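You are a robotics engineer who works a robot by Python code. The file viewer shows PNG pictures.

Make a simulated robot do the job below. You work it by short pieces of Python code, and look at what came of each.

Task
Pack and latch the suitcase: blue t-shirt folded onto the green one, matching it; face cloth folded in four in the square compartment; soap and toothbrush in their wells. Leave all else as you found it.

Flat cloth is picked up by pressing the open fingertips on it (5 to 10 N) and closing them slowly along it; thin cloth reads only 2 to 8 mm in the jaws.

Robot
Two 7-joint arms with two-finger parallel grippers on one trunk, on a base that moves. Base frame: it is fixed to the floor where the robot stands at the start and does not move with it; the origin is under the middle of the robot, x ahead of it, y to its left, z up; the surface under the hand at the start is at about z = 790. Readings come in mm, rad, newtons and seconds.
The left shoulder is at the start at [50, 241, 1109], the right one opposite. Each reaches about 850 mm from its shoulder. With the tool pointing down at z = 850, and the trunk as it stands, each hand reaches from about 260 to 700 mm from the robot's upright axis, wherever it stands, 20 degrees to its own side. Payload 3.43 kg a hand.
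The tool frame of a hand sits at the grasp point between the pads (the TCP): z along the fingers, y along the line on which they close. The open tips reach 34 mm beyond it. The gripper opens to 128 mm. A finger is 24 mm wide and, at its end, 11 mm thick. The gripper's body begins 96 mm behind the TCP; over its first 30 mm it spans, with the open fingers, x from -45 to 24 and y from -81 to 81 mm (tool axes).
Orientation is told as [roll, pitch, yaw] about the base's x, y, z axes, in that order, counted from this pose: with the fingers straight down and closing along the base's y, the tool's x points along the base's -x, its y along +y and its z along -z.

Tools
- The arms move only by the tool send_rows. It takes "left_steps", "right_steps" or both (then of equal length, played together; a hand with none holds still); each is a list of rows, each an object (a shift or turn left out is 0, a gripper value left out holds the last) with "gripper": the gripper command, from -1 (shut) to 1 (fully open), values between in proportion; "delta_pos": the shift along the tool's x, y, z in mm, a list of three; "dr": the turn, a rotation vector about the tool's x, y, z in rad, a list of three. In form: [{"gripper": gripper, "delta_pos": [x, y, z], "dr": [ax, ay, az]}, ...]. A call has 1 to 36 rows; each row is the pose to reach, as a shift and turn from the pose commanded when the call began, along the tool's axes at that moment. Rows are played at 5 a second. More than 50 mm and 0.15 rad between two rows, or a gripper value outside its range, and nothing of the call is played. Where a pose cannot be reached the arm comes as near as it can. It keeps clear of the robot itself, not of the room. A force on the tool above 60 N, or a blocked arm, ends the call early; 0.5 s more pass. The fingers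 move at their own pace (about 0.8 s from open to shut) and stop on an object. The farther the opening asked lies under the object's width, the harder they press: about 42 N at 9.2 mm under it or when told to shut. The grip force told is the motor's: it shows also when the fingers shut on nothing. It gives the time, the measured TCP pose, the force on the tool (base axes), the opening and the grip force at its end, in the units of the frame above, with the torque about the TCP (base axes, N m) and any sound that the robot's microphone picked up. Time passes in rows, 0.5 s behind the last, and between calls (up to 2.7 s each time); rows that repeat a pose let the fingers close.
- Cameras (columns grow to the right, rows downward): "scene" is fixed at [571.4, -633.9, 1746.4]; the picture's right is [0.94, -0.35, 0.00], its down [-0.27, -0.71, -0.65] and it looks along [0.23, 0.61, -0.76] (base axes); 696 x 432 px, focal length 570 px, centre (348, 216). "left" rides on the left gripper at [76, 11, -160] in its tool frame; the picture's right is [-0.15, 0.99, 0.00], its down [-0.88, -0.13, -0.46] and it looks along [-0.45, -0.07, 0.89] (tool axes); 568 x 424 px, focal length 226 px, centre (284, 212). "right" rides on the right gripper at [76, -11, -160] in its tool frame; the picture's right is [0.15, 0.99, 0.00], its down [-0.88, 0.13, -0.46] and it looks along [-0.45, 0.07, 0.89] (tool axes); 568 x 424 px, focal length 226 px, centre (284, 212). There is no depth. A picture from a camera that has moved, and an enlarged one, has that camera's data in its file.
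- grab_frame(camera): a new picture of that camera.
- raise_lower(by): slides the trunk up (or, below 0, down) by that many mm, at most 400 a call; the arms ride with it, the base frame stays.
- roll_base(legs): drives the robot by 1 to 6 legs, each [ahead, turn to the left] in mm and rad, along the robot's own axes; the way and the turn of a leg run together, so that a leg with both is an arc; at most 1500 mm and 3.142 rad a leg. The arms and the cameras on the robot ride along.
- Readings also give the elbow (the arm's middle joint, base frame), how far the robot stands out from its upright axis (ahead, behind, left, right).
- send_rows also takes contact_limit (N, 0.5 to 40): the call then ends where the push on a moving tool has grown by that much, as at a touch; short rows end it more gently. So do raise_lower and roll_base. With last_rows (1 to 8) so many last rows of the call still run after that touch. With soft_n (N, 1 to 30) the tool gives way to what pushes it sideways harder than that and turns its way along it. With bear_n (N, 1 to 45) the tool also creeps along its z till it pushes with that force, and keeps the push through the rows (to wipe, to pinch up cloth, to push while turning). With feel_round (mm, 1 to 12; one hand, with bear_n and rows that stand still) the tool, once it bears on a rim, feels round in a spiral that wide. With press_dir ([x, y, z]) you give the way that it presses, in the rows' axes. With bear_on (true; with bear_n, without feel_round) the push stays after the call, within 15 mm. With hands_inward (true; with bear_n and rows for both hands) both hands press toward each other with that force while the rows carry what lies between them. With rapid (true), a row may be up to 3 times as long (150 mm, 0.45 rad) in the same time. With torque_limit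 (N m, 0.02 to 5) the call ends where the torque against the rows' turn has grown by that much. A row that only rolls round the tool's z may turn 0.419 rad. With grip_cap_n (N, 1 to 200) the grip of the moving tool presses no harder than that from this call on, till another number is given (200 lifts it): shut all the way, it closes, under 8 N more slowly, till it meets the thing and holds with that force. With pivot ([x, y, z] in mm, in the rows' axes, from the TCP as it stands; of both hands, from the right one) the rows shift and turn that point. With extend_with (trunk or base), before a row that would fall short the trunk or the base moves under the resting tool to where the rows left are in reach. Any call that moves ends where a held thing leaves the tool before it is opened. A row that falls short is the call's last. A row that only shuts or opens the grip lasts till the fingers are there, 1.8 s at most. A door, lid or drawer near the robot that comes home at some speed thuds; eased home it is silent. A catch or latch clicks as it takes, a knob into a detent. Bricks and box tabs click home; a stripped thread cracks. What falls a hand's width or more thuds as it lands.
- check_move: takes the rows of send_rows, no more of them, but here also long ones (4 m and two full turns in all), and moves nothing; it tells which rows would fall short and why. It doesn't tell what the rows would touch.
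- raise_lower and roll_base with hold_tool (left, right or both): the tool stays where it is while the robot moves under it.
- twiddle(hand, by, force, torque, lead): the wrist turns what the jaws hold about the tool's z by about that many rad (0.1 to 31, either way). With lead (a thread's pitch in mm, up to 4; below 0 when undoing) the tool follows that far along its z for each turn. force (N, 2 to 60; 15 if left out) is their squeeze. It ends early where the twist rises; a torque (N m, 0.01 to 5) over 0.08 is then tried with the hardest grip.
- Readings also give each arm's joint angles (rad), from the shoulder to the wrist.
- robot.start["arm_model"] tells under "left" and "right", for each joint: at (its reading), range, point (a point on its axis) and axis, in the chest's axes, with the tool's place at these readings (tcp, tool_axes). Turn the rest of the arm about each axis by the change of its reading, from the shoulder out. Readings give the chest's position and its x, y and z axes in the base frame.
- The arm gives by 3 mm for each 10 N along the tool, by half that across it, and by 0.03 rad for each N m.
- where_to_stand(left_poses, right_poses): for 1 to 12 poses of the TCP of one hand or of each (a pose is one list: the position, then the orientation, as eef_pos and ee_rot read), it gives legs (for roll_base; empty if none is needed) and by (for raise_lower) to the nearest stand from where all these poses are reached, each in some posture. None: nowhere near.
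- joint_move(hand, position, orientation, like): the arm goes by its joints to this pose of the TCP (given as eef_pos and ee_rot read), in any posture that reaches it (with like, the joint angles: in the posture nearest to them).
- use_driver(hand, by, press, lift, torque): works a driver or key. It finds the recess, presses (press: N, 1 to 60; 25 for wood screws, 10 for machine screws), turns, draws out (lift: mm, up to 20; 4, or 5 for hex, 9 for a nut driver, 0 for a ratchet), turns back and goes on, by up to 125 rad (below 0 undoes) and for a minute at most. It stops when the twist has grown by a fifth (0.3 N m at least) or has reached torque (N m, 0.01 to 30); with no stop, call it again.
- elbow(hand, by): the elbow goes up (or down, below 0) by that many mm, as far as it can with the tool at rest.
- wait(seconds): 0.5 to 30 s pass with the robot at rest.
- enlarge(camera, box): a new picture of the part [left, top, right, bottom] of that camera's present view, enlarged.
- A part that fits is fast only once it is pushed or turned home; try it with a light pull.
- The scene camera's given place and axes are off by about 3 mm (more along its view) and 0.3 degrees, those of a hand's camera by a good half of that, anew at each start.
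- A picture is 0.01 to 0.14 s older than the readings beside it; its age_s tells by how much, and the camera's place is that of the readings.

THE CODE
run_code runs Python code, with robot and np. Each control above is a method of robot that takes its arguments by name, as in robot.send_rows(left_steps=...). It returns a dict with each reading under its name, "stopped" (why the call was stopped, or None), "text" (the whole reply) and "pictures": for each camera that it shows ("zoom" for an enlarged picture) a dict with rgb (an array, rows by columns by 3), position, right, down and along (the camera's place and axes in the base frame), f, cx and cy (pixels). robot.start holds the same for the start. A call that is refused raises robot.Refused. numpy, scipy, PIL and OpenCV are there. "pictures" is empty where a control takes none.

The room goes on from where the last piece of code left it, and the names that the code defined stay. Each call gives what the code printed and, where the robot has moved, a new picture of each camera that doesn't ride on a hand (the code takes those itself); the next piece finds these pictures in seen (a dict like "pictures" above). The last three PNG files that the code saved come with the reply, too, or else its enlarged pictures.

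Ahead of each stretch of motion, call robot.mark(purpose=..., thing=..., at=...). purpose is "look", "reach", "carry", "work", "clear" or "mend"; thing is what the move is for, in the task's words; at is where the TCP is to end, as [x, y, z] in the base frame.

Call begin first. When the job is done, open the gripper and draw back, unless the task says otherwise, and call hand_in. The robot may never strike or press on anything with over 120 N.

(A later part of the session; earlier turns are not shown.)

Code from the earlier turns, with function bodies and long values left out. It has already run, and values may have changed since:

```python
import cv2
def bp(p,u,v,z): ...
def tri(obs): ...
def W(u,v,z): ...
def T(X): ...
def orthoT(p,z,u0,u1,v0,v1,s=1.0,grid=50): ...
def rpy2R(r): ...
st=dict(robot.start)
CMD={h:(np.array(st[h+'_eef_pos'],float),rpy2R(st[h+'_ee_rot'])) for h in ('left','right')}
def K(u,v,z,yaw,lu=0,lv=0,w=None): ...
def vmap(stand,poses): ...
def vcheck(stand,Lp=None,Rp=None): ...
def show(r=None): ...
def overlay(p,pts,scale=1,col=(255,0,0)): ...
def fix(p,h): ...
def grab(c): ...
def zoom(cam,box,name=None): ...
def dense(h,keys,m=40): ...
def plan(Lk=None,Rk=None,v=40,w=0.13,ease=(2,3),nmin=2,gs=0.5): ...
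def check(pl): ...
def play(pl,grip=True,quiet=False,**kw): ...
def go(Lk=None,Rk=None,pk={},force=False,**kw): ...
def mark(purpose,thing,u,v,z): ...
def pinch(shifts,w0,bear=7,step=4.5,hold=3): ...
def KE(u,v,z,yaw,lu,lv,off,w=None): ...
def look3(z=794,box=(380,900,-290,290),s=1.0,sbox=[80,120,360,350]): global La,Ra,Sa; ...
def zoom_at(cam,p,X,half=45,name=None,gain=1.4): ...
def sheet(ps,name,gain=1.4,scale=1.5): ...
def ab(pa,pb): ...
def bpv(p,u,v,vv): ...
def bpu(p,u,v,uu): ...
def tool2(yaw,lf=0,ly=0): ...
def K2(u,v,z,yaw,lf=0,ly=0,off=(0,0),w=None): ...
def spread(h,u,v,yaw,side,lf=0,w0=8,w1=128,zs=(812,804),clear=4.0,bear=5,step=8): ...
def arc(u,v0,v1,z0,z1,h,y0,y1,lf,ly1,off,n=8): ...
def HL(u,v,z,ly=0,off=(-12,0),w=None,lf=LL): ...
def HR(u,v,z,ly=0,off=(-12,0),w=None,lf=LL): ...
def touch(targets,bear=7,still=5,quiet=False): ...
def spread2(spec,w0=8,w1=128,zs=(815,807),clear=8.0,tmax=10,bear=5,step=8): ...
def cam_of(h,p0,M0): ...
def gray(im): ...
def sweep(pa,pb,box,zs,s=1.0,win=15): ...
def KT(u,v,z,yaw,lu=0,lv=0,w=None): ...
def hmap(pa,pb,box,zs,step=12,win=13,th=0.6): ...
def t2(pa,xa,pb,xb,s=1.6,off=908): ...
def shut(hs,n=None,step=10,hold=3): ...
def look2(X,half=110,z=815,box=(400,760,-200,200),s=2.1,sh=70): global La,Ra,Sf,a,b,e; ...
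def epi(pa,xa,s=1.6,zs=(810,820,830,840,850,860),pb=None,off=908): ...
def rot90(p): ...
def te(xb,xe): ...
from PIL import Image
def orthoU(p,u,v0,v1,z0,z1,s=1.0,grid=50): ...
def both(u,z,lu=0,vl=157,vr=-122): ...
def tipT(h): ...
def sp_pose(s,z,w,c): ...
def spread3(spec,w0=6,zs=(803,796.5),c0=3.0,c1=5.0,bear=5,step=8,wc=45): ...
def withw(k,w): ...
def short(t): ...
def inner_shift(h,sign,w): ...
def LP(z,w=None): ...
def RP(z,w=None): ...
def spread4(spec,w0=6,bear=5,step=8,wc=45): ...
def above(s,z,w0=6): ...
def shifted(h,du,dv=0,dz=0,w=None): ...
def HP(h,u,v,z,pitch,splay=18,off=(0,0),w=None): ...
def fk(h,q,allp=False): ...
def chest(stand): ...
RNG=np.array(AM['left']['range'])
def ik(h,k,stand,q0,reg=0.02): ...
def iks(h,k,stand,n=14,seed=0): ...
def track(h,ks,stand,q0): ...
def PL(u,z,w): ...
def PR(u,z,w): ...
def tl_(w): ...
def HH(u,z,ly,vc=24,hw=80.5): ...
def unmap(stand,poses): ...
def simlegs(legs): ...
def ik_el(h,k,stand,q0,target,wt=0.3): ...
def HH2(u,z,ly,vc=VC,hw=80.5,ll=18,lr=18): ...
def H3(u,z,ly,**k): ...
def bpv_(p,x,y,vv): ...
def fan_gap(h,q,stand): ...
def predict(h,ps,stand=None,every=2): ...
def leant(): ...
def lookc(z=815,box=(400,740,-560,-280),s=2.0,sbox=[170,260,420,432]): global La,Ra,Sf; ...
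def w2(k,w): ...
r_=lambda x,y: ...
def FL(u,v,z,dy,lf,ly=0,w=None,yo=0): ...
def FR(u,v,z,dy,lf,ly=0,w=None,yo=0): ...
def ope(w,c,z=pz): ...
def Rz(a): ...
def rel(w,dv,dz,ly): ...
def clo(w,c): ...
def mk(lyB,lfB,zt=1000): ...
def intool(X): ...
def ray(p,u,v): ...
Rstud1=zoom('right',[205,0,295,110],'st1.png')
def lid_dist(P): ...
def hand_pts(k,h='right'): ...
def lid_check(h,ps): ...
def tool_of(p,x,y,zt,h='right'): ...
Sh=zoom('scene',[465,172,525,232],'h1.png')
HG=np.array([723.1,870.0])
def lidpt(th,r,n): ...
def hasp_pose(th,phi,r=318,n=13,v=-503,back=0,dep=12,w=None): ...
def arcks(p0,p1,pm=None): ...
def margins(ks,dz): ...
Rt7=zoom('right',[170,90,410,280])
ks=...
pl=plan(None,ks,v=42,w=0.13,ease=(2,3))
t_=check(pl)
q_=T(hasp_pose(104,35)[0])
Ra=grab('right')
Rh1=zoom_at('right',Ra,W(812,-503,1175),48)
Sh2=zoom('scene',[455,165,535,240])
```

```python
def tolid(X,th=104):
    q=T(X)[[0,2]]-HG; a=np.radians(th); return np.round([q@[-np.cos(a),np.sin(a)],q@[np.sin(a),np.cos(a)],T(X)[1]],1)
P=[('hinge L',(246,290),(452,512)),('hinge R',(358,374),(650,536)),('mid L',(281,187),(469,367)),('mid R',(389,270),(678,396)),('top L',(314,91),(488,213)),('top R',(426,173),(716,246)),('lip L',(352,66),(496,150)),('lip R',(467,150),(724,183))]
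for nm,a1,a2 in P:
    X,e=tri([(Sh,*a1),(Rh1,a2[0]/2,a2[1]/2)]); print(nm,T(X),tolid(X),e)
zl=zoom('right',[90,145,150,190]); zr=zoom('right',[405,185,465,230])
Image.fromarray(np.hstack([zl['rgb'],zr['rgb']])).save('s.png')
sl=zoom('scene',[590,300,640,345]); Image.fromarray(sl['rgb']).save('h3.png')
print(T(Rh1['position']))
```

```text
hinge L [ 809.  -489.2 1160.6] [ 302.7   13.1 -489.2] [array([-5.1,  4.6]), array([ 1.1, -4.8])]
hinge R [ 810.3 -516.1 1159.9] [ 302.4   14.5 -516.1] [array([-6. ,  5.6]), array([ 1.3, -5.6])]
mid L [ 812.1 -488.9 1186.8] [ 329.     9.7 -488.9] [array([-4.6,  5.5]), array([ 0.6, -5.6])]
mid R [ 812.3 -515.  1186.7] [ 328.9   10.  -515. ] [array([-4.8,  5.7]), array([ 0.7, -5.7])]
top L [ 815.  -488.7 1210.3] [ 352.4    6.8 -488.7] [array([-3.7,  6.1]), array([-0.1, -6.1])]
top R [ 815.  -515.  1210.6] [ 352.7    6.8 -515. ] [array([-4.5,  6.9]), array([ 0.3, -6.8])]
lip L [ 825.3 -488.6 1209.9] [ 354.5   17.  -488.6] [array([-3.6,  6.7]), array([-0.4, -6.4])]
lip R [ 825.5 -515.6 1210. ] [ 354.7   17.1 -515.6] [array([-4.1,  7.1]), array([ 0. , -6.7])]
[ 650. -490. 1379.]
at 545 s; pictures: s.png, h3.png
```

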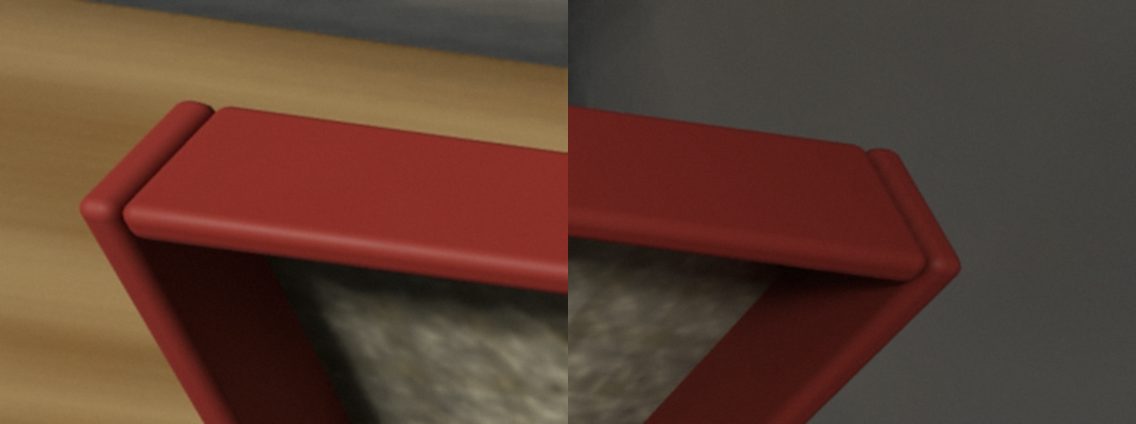

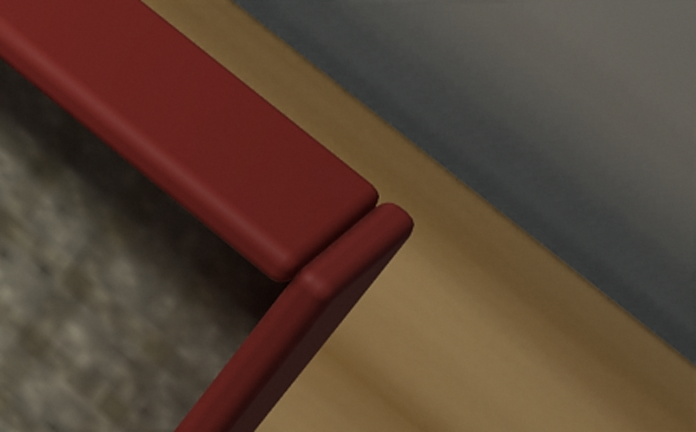

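```python
def at_radius(p,x,y,r):
    o=np.array(p['position']); d=ray(p,x,y); ts=np.linspace(100,450,3501); X=o+ts[:,None]*d
    q=np.c_[X@W(1,0,0),X[:,2]]-HG; i=np.argmin(abs(np.linalg.norm(q,axis=1)-r)); return X[i]
for r_ in (290,293.5,297,300):
    A_=at_radius(zl,80,208,r_); B_=at_radius(zr,393,267,r_); a_=T(A_);b_=T(B_)
    print(r_,a_,b_,'width',round(a_[1]-b_[1],1),'ang',np.round([180-np.degrees(np.arctan2(x[2]-HG[1],x[0]-HG[0])) for x in (a_,b_)],1))
for sh in (0,4,8,12):
    print('shift',sh)
    for nm,a1,a2 in P[::2]+P[1:2]:
        X,e=tri([(Sh,*a1),(Rh1,a2[0]/2,a2[1]/2)]); d=ray(Rh1,a2[0]/2,a2[1]/2); o=np.array(Rh1['position']); d/=np.linalg.norm(d); X=o+d*((X-o)@d+sh); print('  ',nm,T(X),tolid(X))
```

```text
290 [ 800.3 -290.  1149.6] [ 800.7 -715.1 1149.4] width 425.1 ang [105.4 105.5]
293.5 [ 797.4 -293.8 1153.9] [ 797.9 -710.8 1153.8] width 417.0 ang [104.7 104.8]
297 [ 794.6 -297.6 1158.2] [ 795.  -706.5 1158.2] width 408.9 ang [103.9 104. ]
300 [ 792.2 -300.8 1162. ] [ 792.6 -702.9 1161.8] width 402.1 ang [103.3 103.4]
shift 0
   hinge L [ 807.9 -489.  1159.8] [ 301.7   12.2 -489. ]
   mid L [ 811.1 -488.9 1186. ] [ 327.9    8.9 -488.9]
   top L [ 814.  -488.9 1209.4] [ 351.3    6.1 -488.9]
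   lip L [ 824.3 -488.9 1208.9] [ 353.3   16.3 -488.9]
   hinge R [ 809. -516. 1159.] [ 301.2   13.5 -516. ]
shift 4
   hinge L [ 810.3 -489.  1156.6] [ 299.1   15.3 -489. ]
   mid L [ 813.6 -488.9 1182.9] [ 325.5   12.1 -488.9]
   top L [ 816.8 -488.9 1206.5] [ 349.2    9.5 -488.9]
   lip L [ 827.2 -488.9 1206.1] [ 351.3   19.7 -488.9]
   hinge R [ 811.4 -516.4 1155.7] [ 298.6   16.5 -516.4]
shift 8
   hinge L [ 812.6 -489.  1153.3] [ 296.5   18.3 -489. ]
   mid L [ 816.2 -488.9 1179.8] [ 323.1   15.4 -488.9]
   top L [ 819.6 -488.9 1203.6] [ 347.    12.9 -488.9]
   lip L [ 830.1 -488.9 1203.3] [ 349.3   23.2 -488.9]
   hinge R [ 813.7 -516.7 1152.5] [ 296.    19.6 -516.7]
shift 12
   hinge L [ 815.  -489.  1150.1] [ 294.    21.4 -489. ]
   mid L [ 818.7 -488.9 1176.7] [ 320.8   18.6 -488.9]
   top L [ 822.4 -488.9 1200.7] [ 344.9   16.3 -488.9]
   lip L [ 832.9 -488.8 1200.5] [ 347.3   26.6 -488.8]
   hinge R [ 816.  -517.1 1149.3] [ 293.5   22.6 -517.1]
at 545 s; pictures: none, as the robot has not moved
```

```python
TH0=104.8
def hp(th,phi,back=0,w=None,r=320.5,n=11.8,v=-504.6): return hasp_pose(th,phi,r=r,n=n,v=v,back=back,dep=13,w=w)
print(tipT('right'), T(hp(TH0,35)[0]+34*hp(TH0,35)[1][:,2]))
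go(None,[hp(TH0,35,back=35,w=56),hp(TH0,35,back=0,w=44)],pk=dict(v=18,ease=(1,2)))
Ra=grab('right'); Rh2=zoom_at('right',Ra,W(816,-503,1178),42)
Sh2=zoom('scene',[460,165,540,240])
Image.fromarray(np.hstack([Rh2['rgb'],Sh2['rgb'][:424]])).resize((1896,636),Image.LANCZOS).save('s.png')
```

```text
[ 769.2 -503.  1205.8] [ 827.  -504.6 1169.4]
6 rows; every row is in reach
t 546.9 stopped None base [203.6 -10.9] -0.6 chest z 1112.5
  left tip [599.6 260.2 976.3] z [0.01, -0.17, -0.98] y [-1.0, 0.0, -0.01] w 40.9 gf 0.0 F [-0.8  0.1 -0.9] elb [ 394.8  507.  1145. ] q [1.77, 1.15, -1.38, 1.95, -1.24, 1.75, -0.7]
  right tip [ 824.3 -504.2 1169.5] z [0.82, -0.0, -0.57] y [-0.0, -1.0, 0.0] w 44.1 gf 0.1 F [-1.5 -0.4  0. ] elb [ 371.2 -534.1 1134. ] q [1.66, 1.21, -0.96, 1.45, -1.82, 1.31, 0.17]
at 547 s; pictures: scene, s.png
```

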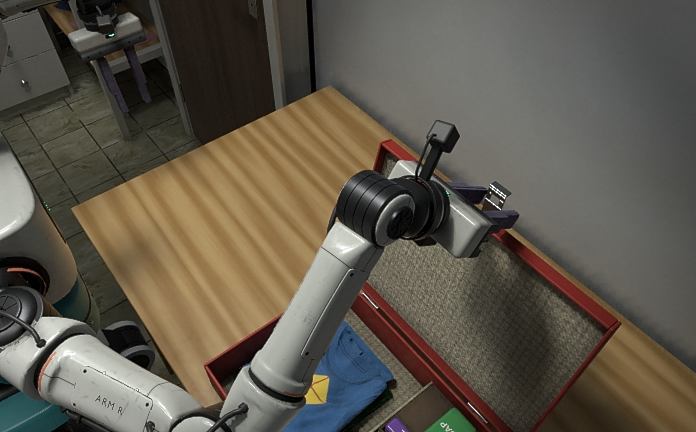

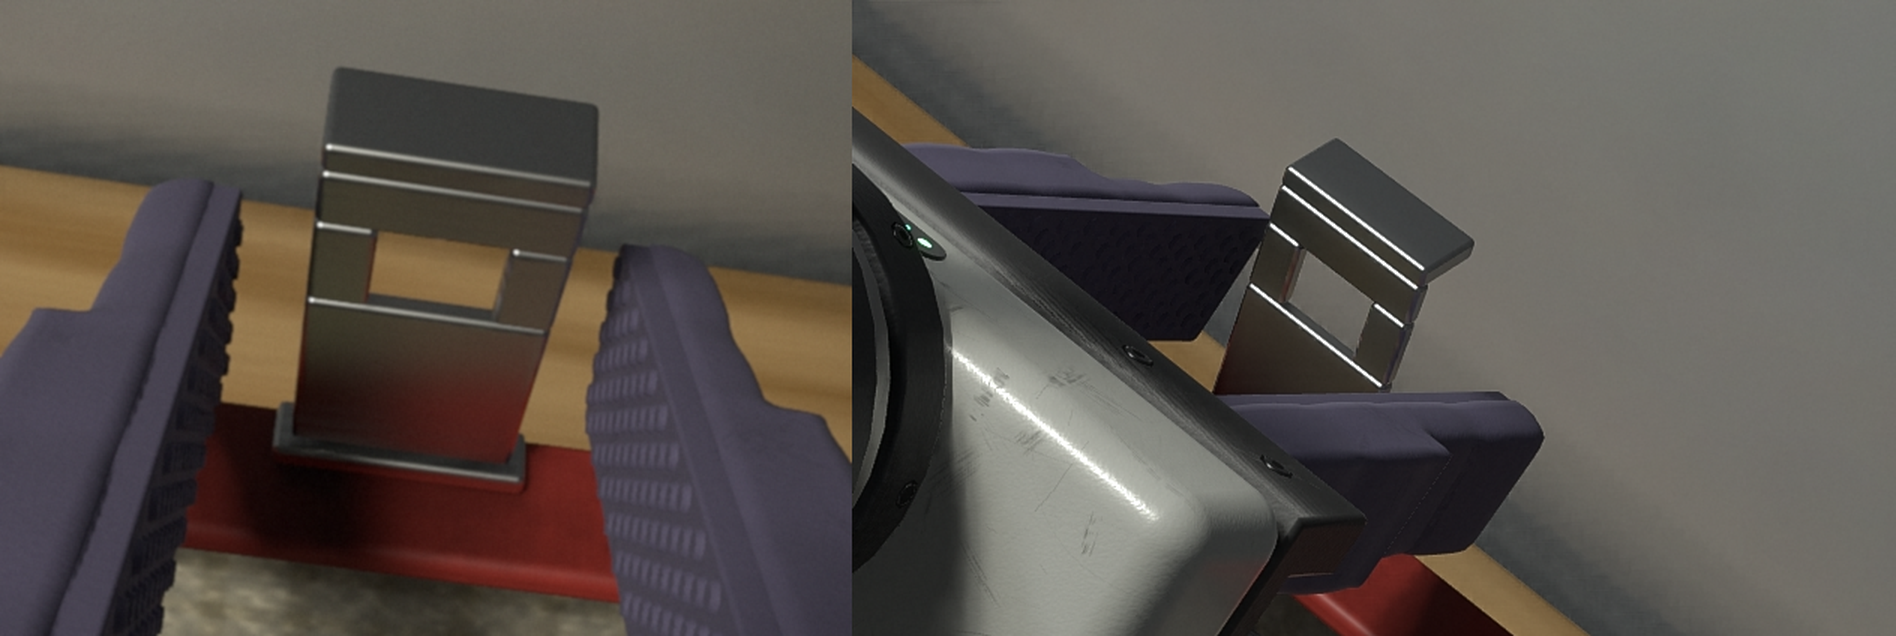

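```python
P2=[(294,433),(514,460),(309,299),(545,331),(326,146),(591,184),(334,68),(598,104)]
Pm=np.array(st['right_eef_pos']); Mm=rpy2R(st['right_ee_rot'])
for (nm,a1,a2),a3 in zip(P,P2):
    X,e=tri([(Rh1,a2[0]/2,a2[1]/2),(Rh2,a3[0]/1.5,a3[1]/1.5)]); print(nm,T(X),tolid(X,TH0),'tool',np.round(Mm.T@(X-Pm),1),e)
```

```text
hinge L [ 814.3 -489.  1151. ] [ 294.9   16.4 -489. ] tool [-20.9 -15.2  36.4] [array([-0. ,  0.1]), array([-0.2, -0. ])]
hinge R [ 813.5 -517.  1152.9] [ 296.6   15.1 -517. ] tool [-19.7  12.8  34.7] [array([1. , 0.1]), array([-1.7,  0.1])]
mid L [ 814.4 -489.  1181.9] [ 324.9    8.6 -489. ] tool [  4.6 -15.1  18.8] [array([0.3, 0.2]), array([-0.6, -0.1])]
mid R [ 813.9 -515.6 1182.7] [ 325.5    7.9 -515.6] tool [ 5.  11.5 18. ] [array([0.7, 0.1]), array([-1.2,  0.1])]
top L [ 815.3 -489.  1208. ] [ 350.3    2.8 -489. ] tool [ 26.5 -15.1   4.6] [array([0.3, 0.2]), array([-0.7, -0.2])]
top R [ 814.4 -515.4 1209.1] [ 351.2    1.6 -515.4] tool [26.9 11.3  3.3] [array([ 0.6, -0. ]), array([-1.1,  0.2])]
lip L [ 825.5 -488.8 1207.8] [ 352.7   12.7 -488.8] tool [ 32.1 -15.3  13.1] [array([-0.3,  0. ]), array([0.2, 0.1])]
lip R [ 826.9 -516.2 1206.6] [ 351.9   14.4 -516.2] tool [32.  12.1 15. ] [array([0.3, 0. ]), array([-0.6,  0.1])]
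at 547 s; pictures: none, as the robot has not moved
```

```python
CMD['right']=(np.array(st['right_eef_pos'],float),rpy2R(st['right_ee_rot']))
play({'right':[shifted('right',2,-0.2,-0.6,36),shifted('right',3.2,-0.3,-1,28),shifted('right',3.2,-0.3,-1,0),shifted('right',3.2,-0.3,-1,0)]},grip_cap_n=20)
Pm=np.array(st['right_eef_pos']); Mm=rpy2R(st['right_ee_rot']); CMD['right']=(Pm,Mm)
piv=tolid(Pm+Mm[:,2]*(34-14),TH0); print('pivot',piv)
def hp(th,phi,dr=0,dn=0,w=None): return hasp_pose(th,phi,r=piv[0]+dr,n=piv[1]+dn,v=piv[2],dep=14,w=w)
def phi_of(th): return np.interp(th,[0,25,52,104.8],[80,60,45,35])
mark('work','suitcase lid',*T(hp(0,80)[0]))
go(None,[hp(t,phi_of(t)) for t in np.linspace(TH0,80,6)[1:]],pk=dict(v=16,ease=(3,2)))
print(st['right_moment'])
Ra=grab('right'); Rh3=zoom('right',[235,130,335,215]); Sa=grab('scene'); Sh3=zoom_at('scene',Sa,CMD['right'][0],45)
Image.fromarray(np.hstack([Rh3['rgb'],Sh3['rgb'][:424]])).resize((1896,636),Image.LANCZOS).save('s.png')
```

```text
t 548.4 stopped None base [203.6 -10.9] -0.6 chest z 1112.5
  left tip [599.6 260.2 976.3] z [0.01, -0.17, -0.98] y [-1.0, 0.0, -0.01] w 40.9 gf 0.1 F [-0.8  0.1 -0.9] elb [ 394.8  507.  1145. ] q [1.77, 1.15, -1.38, 1.95, -1.24, 1.75, -0.7]
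  right tip [ 827.5 -504.1 1169.4] z [0.82, -0.0, -0.57] y [-0.0, -1.0, 0.0] w 27.6 gf 16.7 F [-1.9 -0.1  0. ] elb [ 373.7 -532.8 1135. ] q [1.66, 1.2, -0.96, 1.44, -1.83, 1.31, 0.17]
  > left_mean force: [-0.91, -0.14, -0.89]
  > right_mean force: [-1.84, -0.78, -0.08]
pivot [ 320.9   11.3 -504.1]
12 rows; every row is in reach
t 551.2 stopped None base [203.6 -10.9] -0.6 chest z 1112.5
  left tip [599.8 260.  976.3] z [0.01, -0.17, -0.98] y [-1.0, 0.0, -0.01] w 40.9 gf 0.0 F [-0.8  0.1 -0.8] elb [ 394.8  507.  1145. ] q [1.77, 1.15, -1.38, 1.95, -1.24, 1.75, -0.7]
  right tip [ 689.5 -504.4 1178.3] z [0.77, -0.0, -0.63] y [-0.0, -1.0, -0.0] w 27.6 gf 17.0 F [-0.2 -0.8 -1.3] elb [ 282.6 -558.4 1130. ] q [1.69, 1.5, -0.86, 1.77, -1.62, 1.53, 0.25]
[0.17, -0.13, 0.23]
at 551 s; pictures: scene, s.png
```

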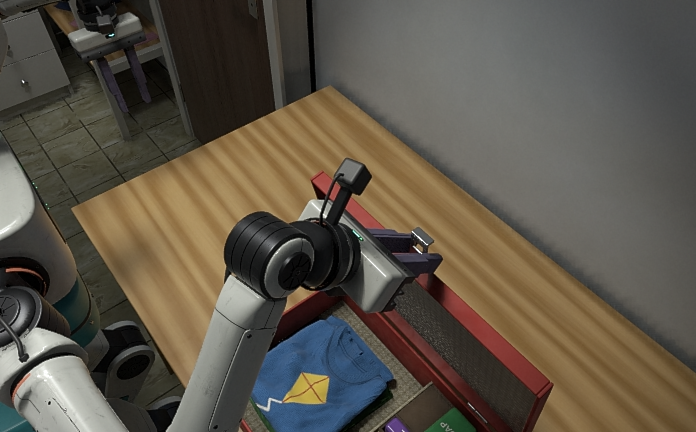

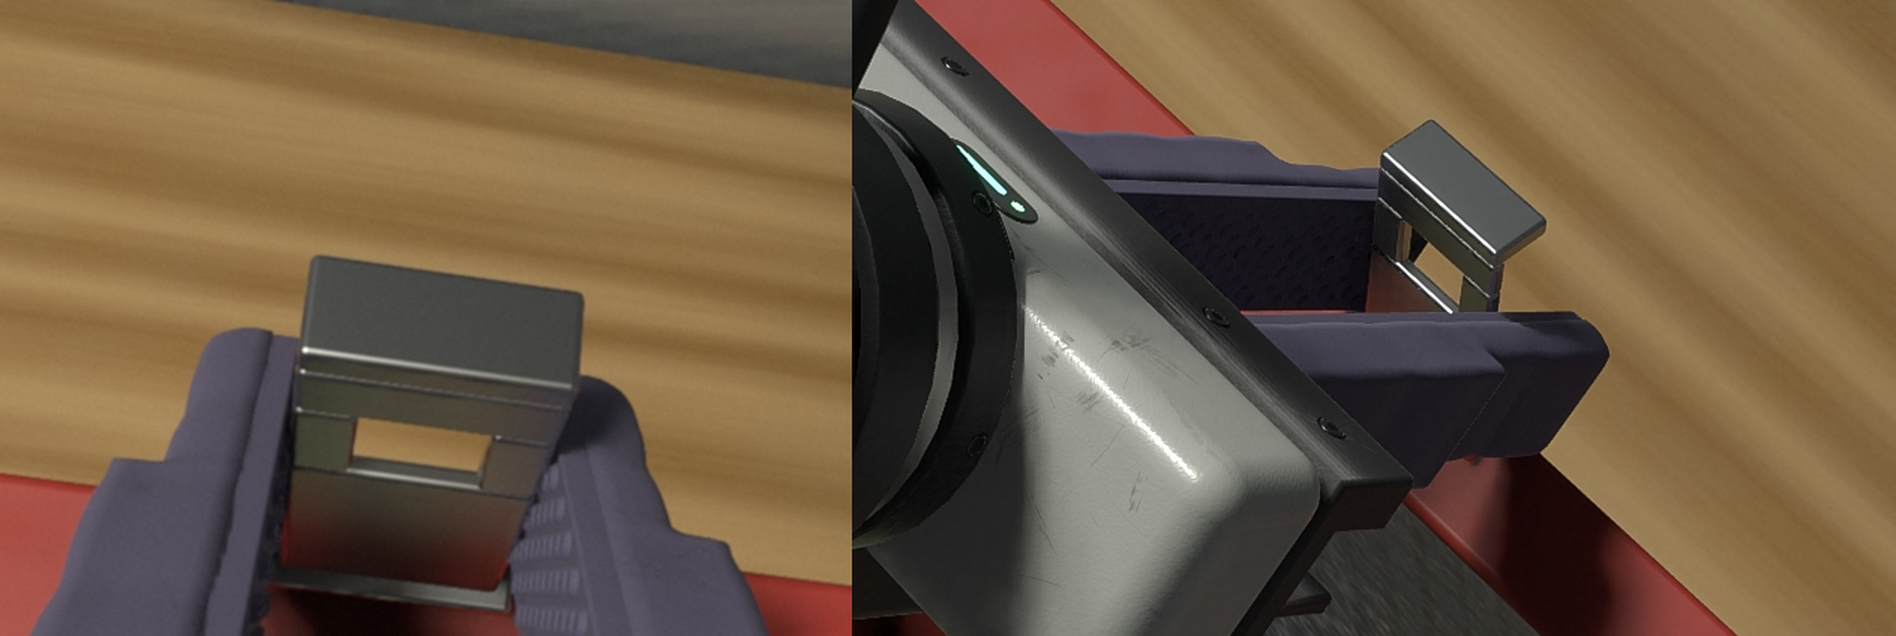

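```python
def pair3d(p,a,b,wid=27.2,s=1.5):
    P0=np.array(st['right_eef_pos']); M=rpy2R(st['right_ee_rot']); o=M.T@(np.array(p['position'])-P0)
    da=M.T@ray(p,a[0]/s,a[1]/s); db=M.T@ray(p,b[0]/s,b[1]/s); da/=da[2]; db/=db[2]
    t=wid/(db[1]-da[1]); X=o+t*(da+db)/2; return X, P0+M@X
res={}
for nm,a_,b_ in [('hinge',(283,563),(505,590)),('mid',(291,470),(534,500)),('top',(301,350),(577,388))]:
    Xt,Xw=pair3d(Rh3,a_,b_); res[nm]=Xw; print(nm,np.round(Xt,1),T(Xw),tolid(Xw,80))
d_=T(res['top'])-T(res['hinge']); print('hasp angle',180-np.degrees(np.arctan2(d_[2],d_[0])),np.linalg.norm(d_))
```

```text
hinge [-13.9  -1.6  24.8] [ 673.6 -502.7 1173.4] [ 307.4    3.9 -502.7]
mid [ 3.1 -1.8 13.4] [ 675.6 -502.6 1193.8] [ 327.1    9.4 -502.6]
top [22.2 -1.9 -2.5] [ 675.4 -502.5 1218.6] [ 351.6   13.6 -502.5]
hasp angle 92.33215075984559 45.27535379608576
at 551 s; pictures: none, as the robot has not moved
```

```python
ks=[hp(t,phi_of(t)) for t in np.linspace(80,28,12)[1:]]
go(None,ks,pk=dict(v=24,ease=(2,3))); leant(); print(st['right_moment'])
Ra=grab('right'); Rh4=zoom('right',[225,135,345,245]); Sa=grab('scene')
Image.fromarray(np.hstack([Rh4['rgb'],Ra['rgb']])).resize((1704,636),Image.LANCZOS).save('s.png')
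```

```text
15 rows; every row is in reach
t 554.6 stopped None base [203.6 -10.9] -0.6 chest z 1112.4
  left tip [599.  260.3 976.6] z [0.01, -0.17, -0.98] y [-1.0, 0.0, -0.01] w 40.9 gf 0.1 F [0.4 0.2 0. ] elb [ 395.8  506.7 1145. ] q [1.77, 1.15, -1.38, 1.95, -1.24, 1.75, -0.7]
  right tip [ 449.7 -502.8 1019.1] z [0.53, -0.0, -0.85] y [-0.0, -1.0, 0.0] w 28.0 gf 21.8 F [-7.1  0.8  4.1] elb [  63.3 -495.7 1072. ] q [1.83, 2.28, -1.11, 2.27, -1.28, 1.62, 0.04]
[]
[0.09, -0.29, -0.06]
at 555 s; pictures: scene, s.png
```

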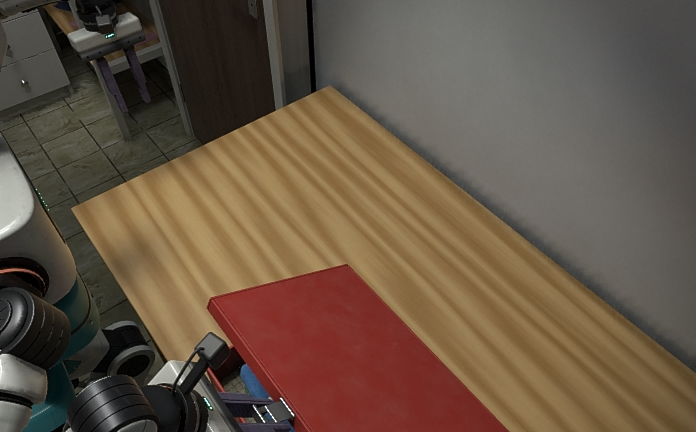

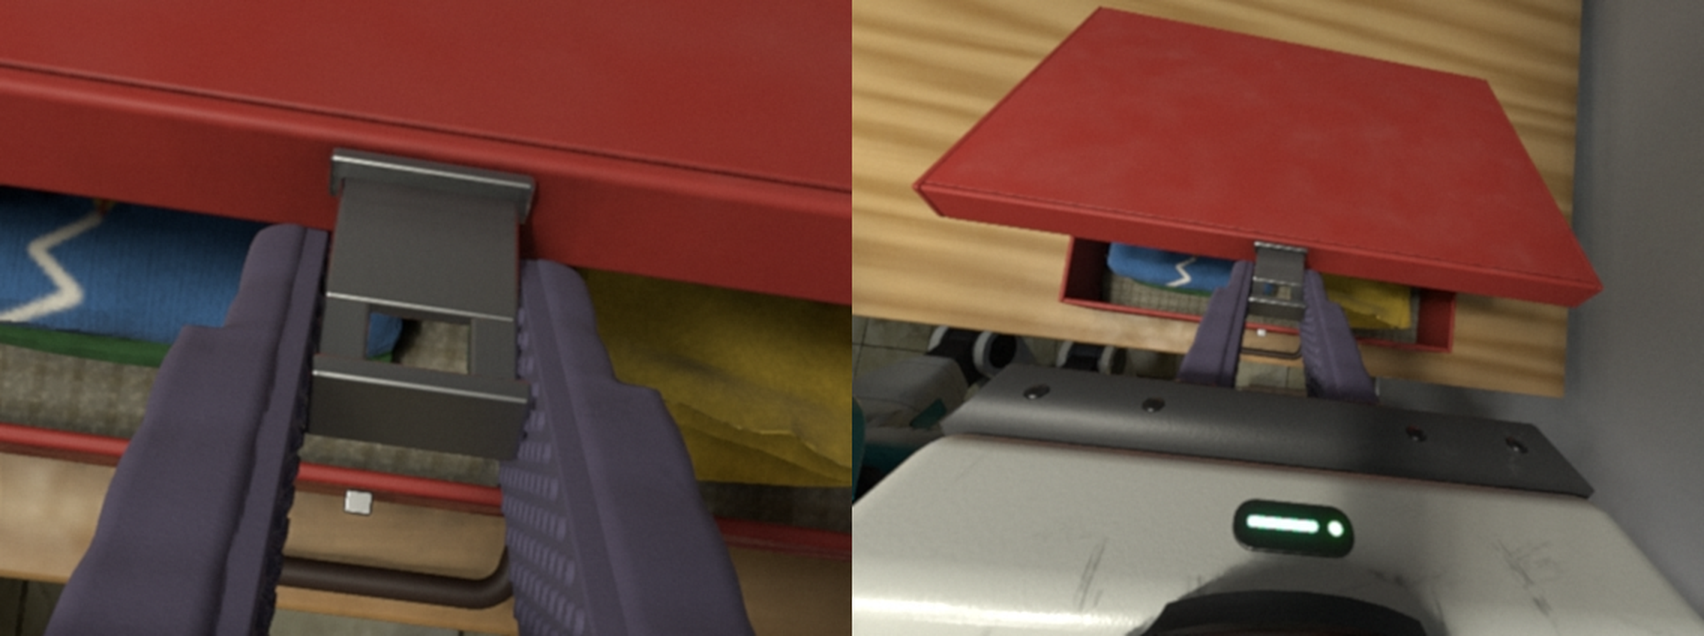

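```python
res={}
for nm,a_,b_,wd in [('base',(334,153),(534,178),31),('mid',(327,294),(514,320),27.2),('liptop',(314,371),(526,401),27.2)]:
    Xt,Xw=pair3d(Rh4,a_,b_,wd); res[nm]=Xw; print(nm,np.round(Xt,1),T(Xw),tolid(Xw,28))
for nm,(x,y) in [('rimL',((1062-852)/1.5,299/1.5)),('rimR',((1452-852)/1.5,351/1.5))]: print(nm,T(bp(Ra,x,y,868)))
for nm,(x,y) in [('lid top L',((915-852)/1.5,186/1.5)),('lid top R',((1602-852)/1.5,288/1.5)),('lid rim L',((941-852)/1.5,216/1.5)),('lid rim R',((1581-852)/1.5,305/1.5))]:
    d=ray(Ra,x,y); o=np.array(Ra['position']); vv=-293.8 if 'L' in nm[-1] else -710.8
    X=o+d*((vv-T(o)[1])/(d@W(0,1,0))); q=T(X)[[0,2]]-HG; print(nm,T(X),round(np.linalg.norm(q),1),round(180-np.degrees(np.arctan2(q[1],q[0])),1))
Rst2=Rh4
```

```text
base [22.7 -1.7 38.3] [ 471.3 -501.2 1027.4] [ 296.3   20.8 -501.2]
mid [ 7.9 -1.6 16.3] [ 447.1 -501.2 1038.3] [ 322.7   19.  -501.2]
liptop [ 7.2 -1.6 -9.2] [ 432.9 -501.1 1059.5] [ 345.2   31.1 -501.1]
rimL [ 433.3 -296.   868. ]
rimR [ 430.3 -708.7  868. ]
lid top L [ 475.9 -293.8 1025.2] 291.8 32.1
lid top R [ 474.6 -710.8 1023.5] 292.1 31.7
lid rim L [ 465.7 -293.8 1006.9] 291.6 28.0
lid rim R [ 465.  -710.8 1009.9] 293.6 28.5
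at 555 s; pictures: none, as the robot has not moved
```

```python
Pm=np.array(st['right_eef_pos']); Mm=rpy2R(st['right_ee_rot']); tp=np.array([5.,0,8])
print(T(Pm),T(CMD['right'][0]))
piv2=tolid(CMD['right'][0]+CMD['right'][1]@tp,28.2); print(piv2, tolid(Pm+Mm@tp,28.2))
def hp2(th,phi,dr=0):
    M=tool2(-180,90-phi,0); q=lidpt(th,piv2[0]+dr,piv2[1]); return (W(q[0],piv2[2],q[1])-M@tp,M,None)
ph0=phi_of(28)
ks=[hp2(t,np.interp(t,[3,28.2],[78,ph0]),1.5) for t in (24,19,14,9,4.5)]
go(None,ks,pk=dict(v=18,w=0.06,ease=(2,3))); leant(); print(st['right_moment'])
Ra=grab('right'); Rh5=zoom('right',[225,125,345,235])
Image.fromarray(np.hstack([Rh5['rgb'],Ra['rgb']])).resize((1704,636),Image.LANCZOS).save('s.png')
```

```text
[ 431.7 -502.7 1047.9] [ 434.6 -504.1 1047.7]
[ 328.8   20.5 -504.1] [ 331.5   19.4 -502.8]
10 rows; every row is in reach
t 557.0 stopped None base [203.6 -10.9] -0.6 chest z 1111.9
  left tip [599.3 260.2 976.4] z [0.01, -0.17, -0.98] y [-1.0, 0.0, -0.01] w 40.9 gf 0.1 F [ 0.7  0.4 -0.1] elb [ 395.8  506.7 1144. ] q [1.77, 1.15, -1.38, 1.95, -1.24, 1.75, -0.7]
  right tip [ 394.5 -502.6  889. ] z [0.23, -0.0, -0.97] y [-0.0, -1.0, 0.0] w 28.0 gf 22.0 F [-3.4  0.5  0.8] elb [  39.  -476.4 1084. ] q [1.72, 2.38, -1.46, 2.36, -1.49, 1.56, -0.02]
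[]
[-0.09, -0.08, 0.1]
at 557 s; pictures: scene, s.png
```

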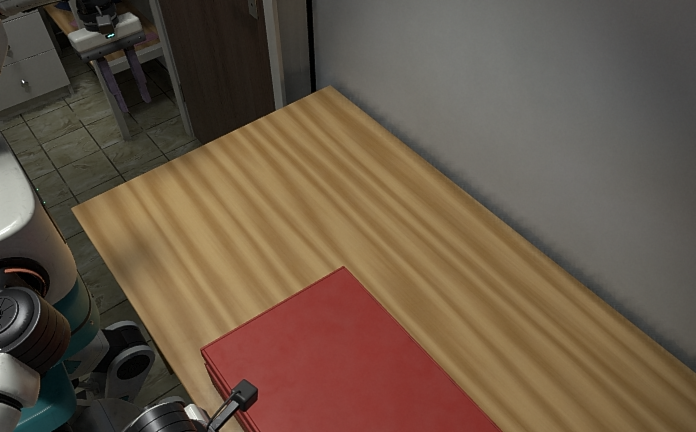

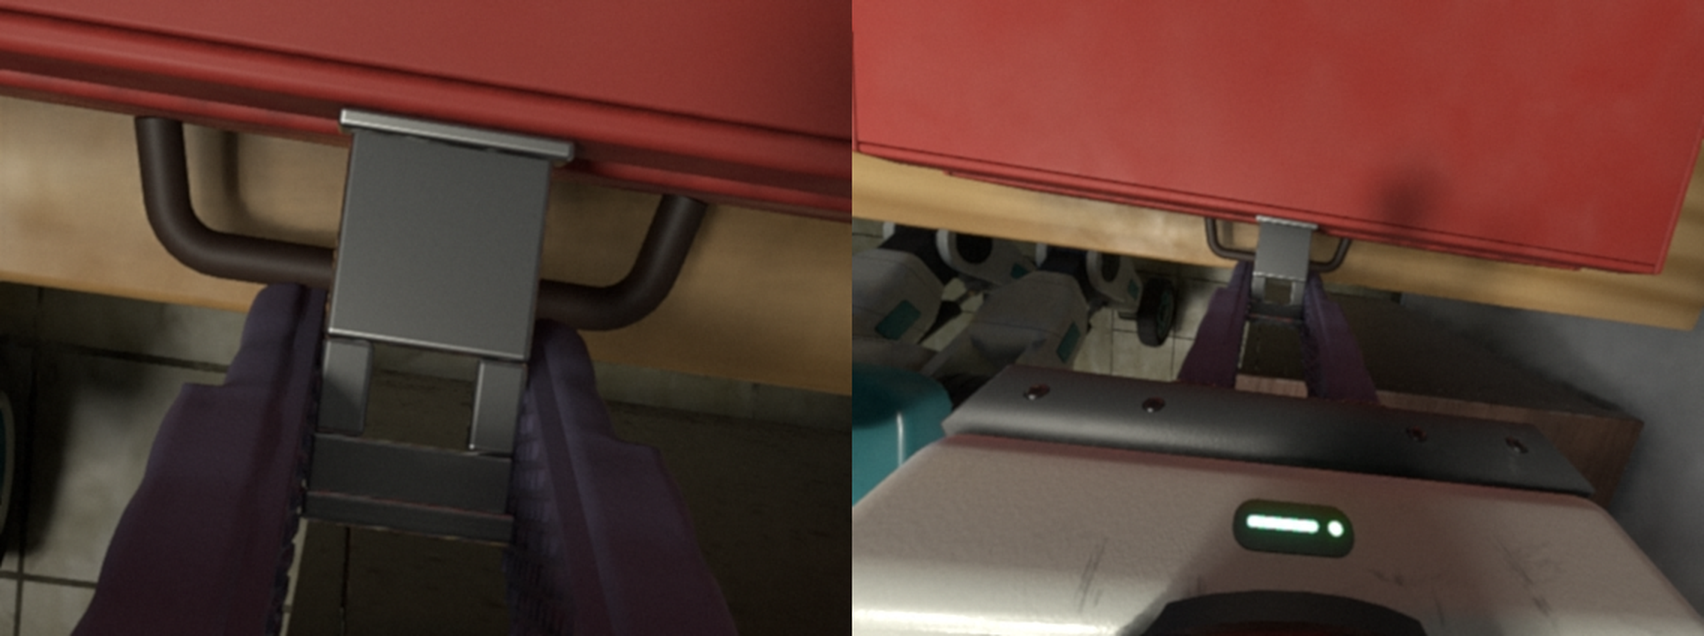

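```python
ps=[hp2(t,np.interp(t,[3,28.2],[78,ph0]),2.0)[:2] for t in (3.7,2.8,2.0,1.3,0.7,0.2,-0.3,-0.8,-1.3,-1.8)]
r=play({'right':ps},grip=False,contact_limit=8); leant(); print(st['right_moment'])
Ra=grab('right'); Rh6=zoom('right',[225,125,345,235]); Sc=zoom('scene',[185,335,285,432])
Image.fromarray(np.hstack([Rh6['rgb'],Sc['rgb'][:424]])).resize((1896,636),Image.LANCZOS).save('s.png')
```

```text
t 559.3 stopped None base [203.5 -10.9] -0.6 chest z 1112.5
  left tip [598.9 260.4 976.3] z [0.01, -0.17, -0.98] y [-1.0, 0.0, -0.01] w 40.9 gf 0.1 F [0.4 0.6 0. ] elb [ 394.8  507.  1145. ] q [1.77, 1.15, -1.38, 1.95, -1.24, 1.75, -0.7]
  right tip [ 390.  -502.7  854.3] z [0.21, -0.0, -0.98] y [-0.0, -1.0, 0.0] w 28.0 gf 22.4 F [-6.9 -0.3  5.5] elb [  35.8 -473.3 1082. ] q [1.71, 2.39, -1.6, 2.37, -1.59, 1.48, -0.03]
[]
[0.1, -0.29, 0.26]
at 559 s; pictures: scene, s.png
```

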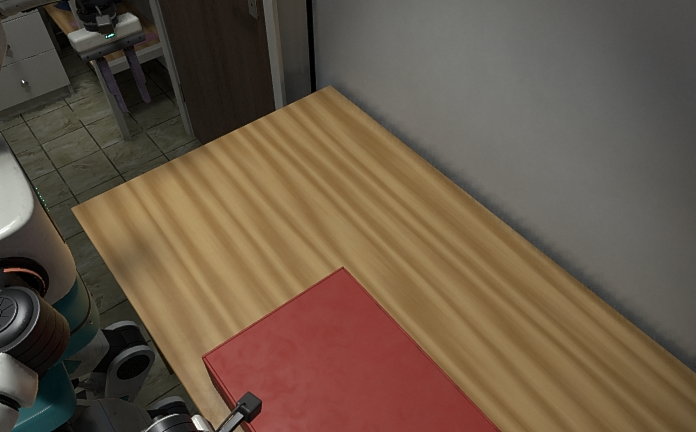

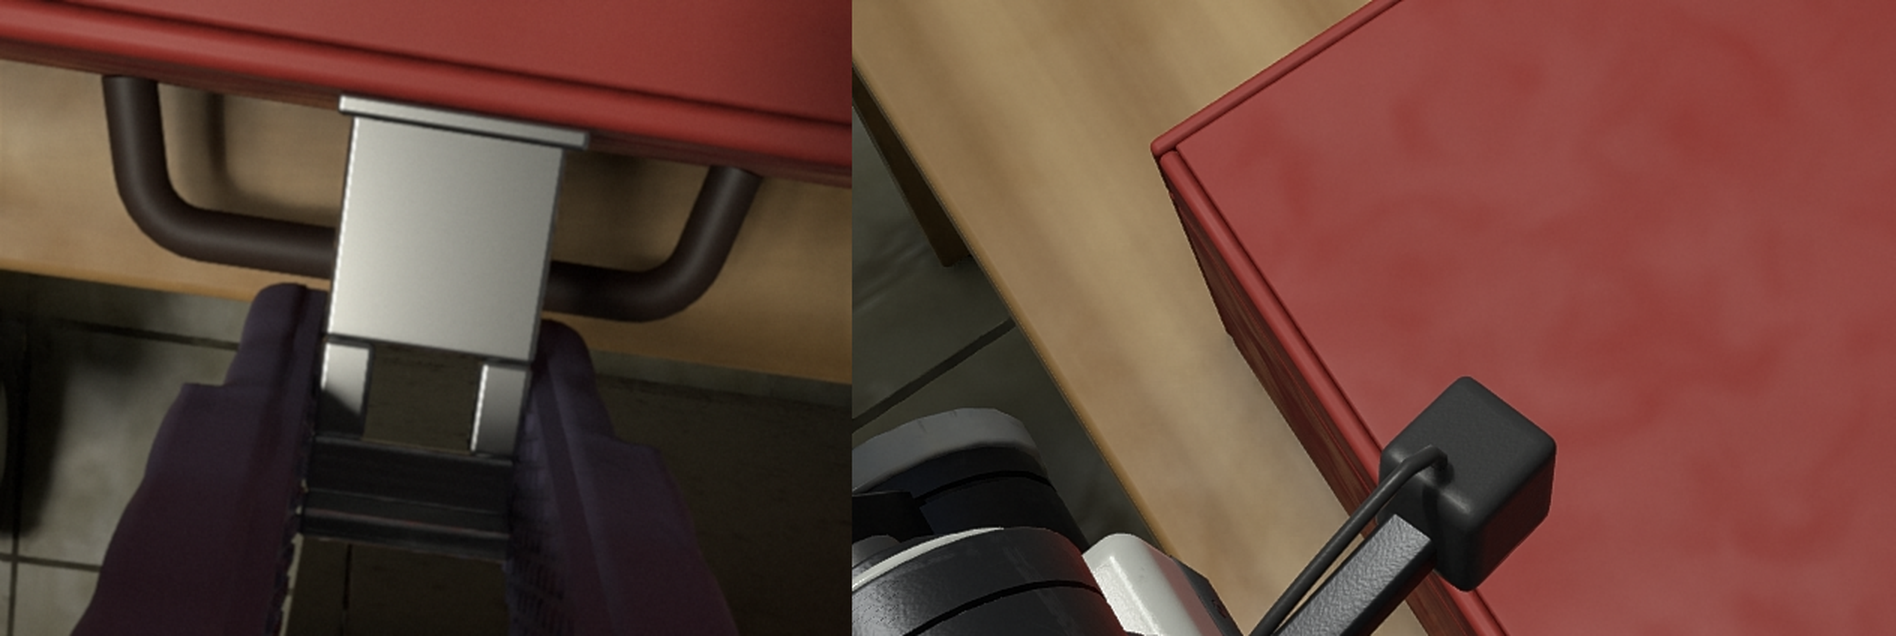

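```python
print([T(p['position']) for p in (Rstud1,Rh4,Rh5,Rh6)])
X,e=tri([(Rstud1,205,364),(Rh4,503/1.5,585/1.5),(Rh5,632/1.5,303/1.5),(Rh6,682/1.5,293/1.5)]); print('handle R bend',T(X),e)
X,e=tri([(Rh5,185/1.5,235/1.5),(Rh6,158/1.5,210/1.5)]); print('handle L bend',T(X),e)
for z in (815,825,835): print(z,T(bp(Rh6,158/1.5,210/1.5,z)),T(bp(Rh6,682/1.5,293/1.5,z)),T(bp(Rh6,280/1.5,245/1.5,z)),T(bp(Rh4,503/1.5,585/1.5,z)),T(bp(Rstud1,205,364,z)),T(bp(Rstud1,198,150,z)))
for nm,a_,b_ in [('stud front L',(256,108),(346,491)),('stud front R',(254,149),(371,494))]:
    X,e=tri([(Rstud1,*a_),(Rh4,b_[0]/1.5,b_[1]/1.5)]); print(nm,T(X),e)
for z in (845,855): print(z,[T(bp(Rstud1,*a_,z)) for a_ in [(256,108),(254,149),(282,130)]],[T(bp(Rh4,a_[0]/1.5,a_[1]/1.5,z)) for a_ in [(345,512),(370,515),(359,492)]])
for nm,a_,b_,wd in [('base',(340,97),(587,133),31),('root',(354,116),(563,148),27.2),('mid',(328,337),(533,362),27.2),('bar',(316,433),(514,458),27.2),('lip',(302,510),(510,537),27.2)]:
    Xt,Xw=pair3d(Rh6,a_,b_,wd); print(nm,np.round(Xt,1),T(Xw))
```

```text
[array([ 447.6, -547.5, 1101.7]), array([ 411.3, -490.7, 1223.3]), array([ 422.3, -490.6, 1094.8]), array([ 422.8, -490.8, 1059.2])]
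handle R bend [ 404.6 -553.4  799.6] [array([ 2.8, -4.3]), array([1.9, 3.2]), array([ 3.5, -0.1]), array([-3., -2.])]
handle L bend [ 407.6 -455.2  829.6] [array([-0.3, -1.1]), array([0.4, 1.1])]
815 [ 406.9 -452.8  815. ] [ 405.3 -550.7  815. ] [ 403.7 -475.4  815. ] [ 406.2 -550.1  815. ] [ 406.1 -554.4  815. ] [ 402.2 -504.6  815. ]
825 [ 407.5 -454.4  825. ] [ 406.  -548.2  825. ] [ 404.5 -476.1  825. ] [ 406.3 -548.6  825. ] [ 407.5 -554.1  825. ] [ 403.8 -506.1  825. ]
835 [ 408.2 -455.9  835. ] [ 406.7 -545.8  835. ] [ 405.3 -476.7  835. ] [ 406.4 -547.2  835. ] [ 409.  -553.9  835. ] [ 405.4 -507.6  835. ]
stud front L [ 424.3 -499.1  858.1] [array([ 15.1, -10.3]), array([4.5, 8.2])]
stud front R [ 424.3 -506.3  857.9] [array([ 14.9, -10.7]), array([4.8, 8.3])]
845 [array([ 419.8, -499. ,  845. ]), array([ 419.8, -506.8,  845. ]), array([ 426. , -502.1,  845. ])] [array([ 422. , -497.5,  845. ]), array([ 422. , -504.8,  845. ]), array([ 428.2, -500.8,  845. ])]
855 [array([ 420.8, -500.9,  855. ]), array([ 420.9, -508.3,  855. ]), array([ 426.8, -503.9,  855. ])] [array([ 421.7, -497.3,  855. ]), array([ 421.7, -504.4,  855. ]), array([ 427.7, -500.5,  855. ])]
base [45.4 -1.9  6.6] [ 428.5 -501.   890.7]
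root [42.3 -1.9 11.6] [ 426.6 -501.   885.2]
mid [15.8 -1.6  2.6] [ 398.7 -501.2  888.4]
bar [ 1.9 -1.6  2.2] [ 385.1 -501.1  885.8]
lip [ -3.5  -1.9 -10.3] [ 377.1 -500.7  896.8]
at 559 s; pictures: none, as the robot has not moved
```

```python
CMD['right']=(np.array(st['right_eef_pos'],float)+W(1.0,0,-1.2),rpy2R(st['right_ee_rot']))
HH=np.array([426.5,885.5]); vH=-503.0
def edge_pose(u,z,phi=79,w=None): return K2(u,vH,z,-180,90-phi,0,(12,0),w)
def ep(al,r,w=None,out=1.5):
    a=np.radians(al); q=HH+r*np.array([-np.cos(a),np.sin(a)])+out*np.array([np.sin(a),np.cos(a)]); return edge_pose(q[0],q[1],w=w)
mark('work','suitcase latch',*T(ep(-90,38)[0]))
ps=[shifted('right',-0.5,0,0.5,35),shifted('right',-0.5,0,2,40),edge_pose(403,872,78,40),edge_pose(406,890,79,40),edge_pose(408.5,901,79,38),edge_pose(409,903,79,20),edge_pose(409,902,79,12),edge_pose(409,899,79,12)]
ps+=[edge_pose(409,891,79,12)]+[ep(a,r,12) for a,r in [(-20,19),(-38,22.5),(-52,27),(-63,31),(-70,33)]]
print(check({'right':ps}))
r=play({'right':ps}); leant(); print(st['right_moment'])
Ra=grab('right'); Rh7=zoom('right',[225,125,345,235])
Image.fromarray(np.hstack([Rh7['rgb'],Ra['rgb']])).resize((1704,636),Image.LANCZOS).save('s.png')
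```

```text
every row is in reach
t 563.6 stopped None base [203.6 -10.9] -0.6 chest z 1114.3
  left tip [599.5 260.8 975.7] z [0.01, -0.18, -0.98] y [-1.0, 0.0, -0.01] w 40.9 gf 0.1 F [ 0.5  0.2 -0.2] elb [ 394.8  507.  1146. ] q [1.77, 1.15, -1.38, 1.95, -1.24, 1.74, -0.7]
  right tip [ 405.9 -503.7  857.6] z [0.2, 0.0, -0.98] y [0.0, -1.0, -0.0] w 28.0 gf 21.3 F [ 4.3  0.5 12.6] elb [  52.8 -489.2 1088. ] q [1.7, 2.32, -1.6, 2.34, -1.59, 1.48, 0.01]
[]
[-0.14, -0.12, -0.01]
at 564 s; pictures: scene, s.png
```

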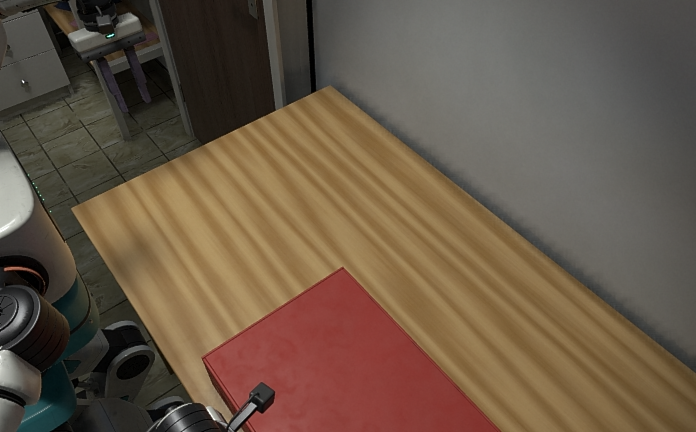

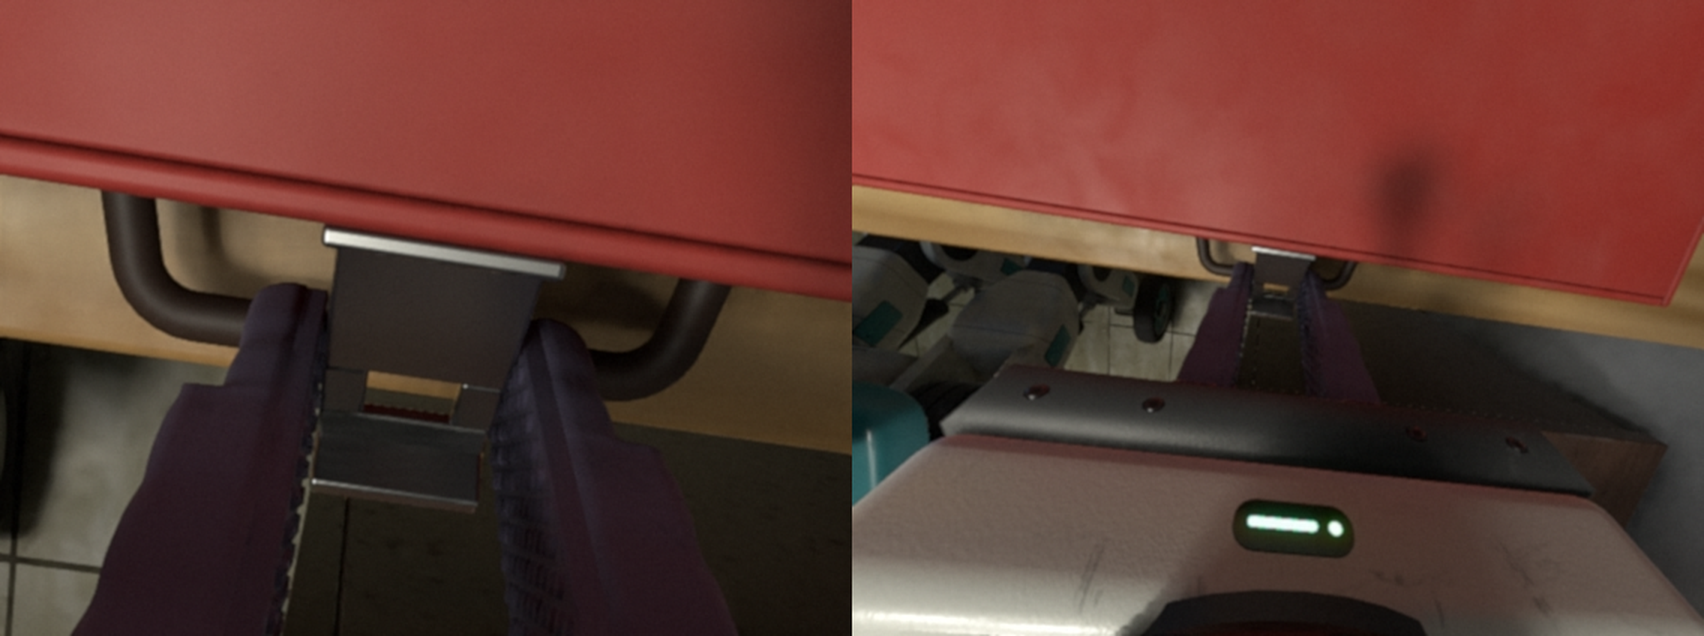

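```python
for nm,a_,b_,wd in [('base',(324,229),(565,266),31),('root',(336,247),(539,277),27.2),('mid',(326,367),(503,390),27.2),('lip in',(319,411),(489,432),27.2),('lip out',(312,481),(477,503),27.2)]:
    Xt,Xw=pair3d(Rh7,a_,b_,wd); q=T(Xw)[[0,2]]-HH; print(nm,np.round(Xt,1),T(Xw),round(np.linalg.norm(q),1),round(np.degrees(np.arctan2(q[1],-q[0]))))
# by known radius
def at_r(p,x,y,r):
    o=np.array(p['position']); d=ray(p,x/1.5,y/1.5); ts=np.linspace(150,260,1101); X=o+ts[:,None]*d
    q=np.c_[X@W(1,0,0),X[:,2]]-HH; e=np.linalg.norm(q,axis=1)-r; i=np.where(np.diff(np.sign(e))!=0)[0]; return [(T(X[j]).tolist(),round(np.degrees(np.arctan2(q[j,1],-q[j,0])))) for j in i]
print(at_r(Rh7,414,378,27.5), at_r(Rh7,395,492,51.5)); print(tipT('right'))
print(T(bp(Ra,(1663-852)/1.5,305/1.5,892)), T(bp(Ra,(1400-852)/1.5,268/1.5,892)))
```

```text
base [29.5 -1.9  2.8] [ 428.6 -501.8  894.1] 8.9 103
root [25.7 -2.1  8.9] [ 426.1 -501.5  887.4] 2.0 77
mid [ 2.1 -1.8 26. ] [ 406.4 -501.9  865.9] 28.1 -44
lip in [-7.3 -2.1 30.7] [ 398.1 -501.6  859.3] 38.6 -43
lip out [-20.   -1.8  30.9] [ 385.7 -501.9  856.6] 50.0 -35
[([414.2719426574374, -499.4215600997199, 910.1533030745], 64), ([406.5639457895126, -501.69529772131114, 866.58471182343], -43)] [([385.216020400548, -501.98466974419273, 854.7135844842209], -37)]
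[ 405.9 -503.7  857.6]
[ 430.  -707.1  892. ] [ 428.9 -561.1  892. ]
at 564 s; pictures: none, as the robot has not moved
```

```python
CMD['right']=(np.array(st['right_eef_pos'],float)+W(-0.6,0,-3.3),rpy2R(st['right_ee_rot']))
mark('mend','suitcase latch',*T(edge_pose(407.5,877)[0]))
ps=[shifted('right',0,0,2,36),shifted('right',0,0,3.3,38),edge_pose(413,868,79,38),edge_pose(407.5,877,79,38)]
r=play({'right':ps},grip_cap_n=200)
Ra=grab('right'); Rh8=zoom('right',[225,125,345,235])
Image.fromarray(np.hstack([Rh8['rgb'],Ra['rgb']])).resize((1704,636),Image.LANCZOS).save('s.png')
```

```text
t 565.0 stopped None base [203.6 -10.9] -0.6 chest z 1114.2
  left tip [599.7 260.1 976.4] z [0.01, -0.17, -0.98] y [-1.0, 0.0, -0.01] w 40.9 gf 0.0 F [ 0.1  0.9 -0.1] elb [ 394.8  507.  1146. ] q [1.77, 1.15, -1.38, 1.95, -1.24, 1.74, -0.7]
  right tip [ 394.4 -503.5  873. ] z [0.18, 0.0, -0.98] y [0.0, -1.0, -0.0] w 37.8 gf 0.1 F [ 1.  -0.1  0.8] elb [  49.6 -486.1 1092. ] q [1.69, 2.33, -1.52, 2.35, -1.53, 1.55, 0.01]
at 565 s; pictures: scene, s.png
```

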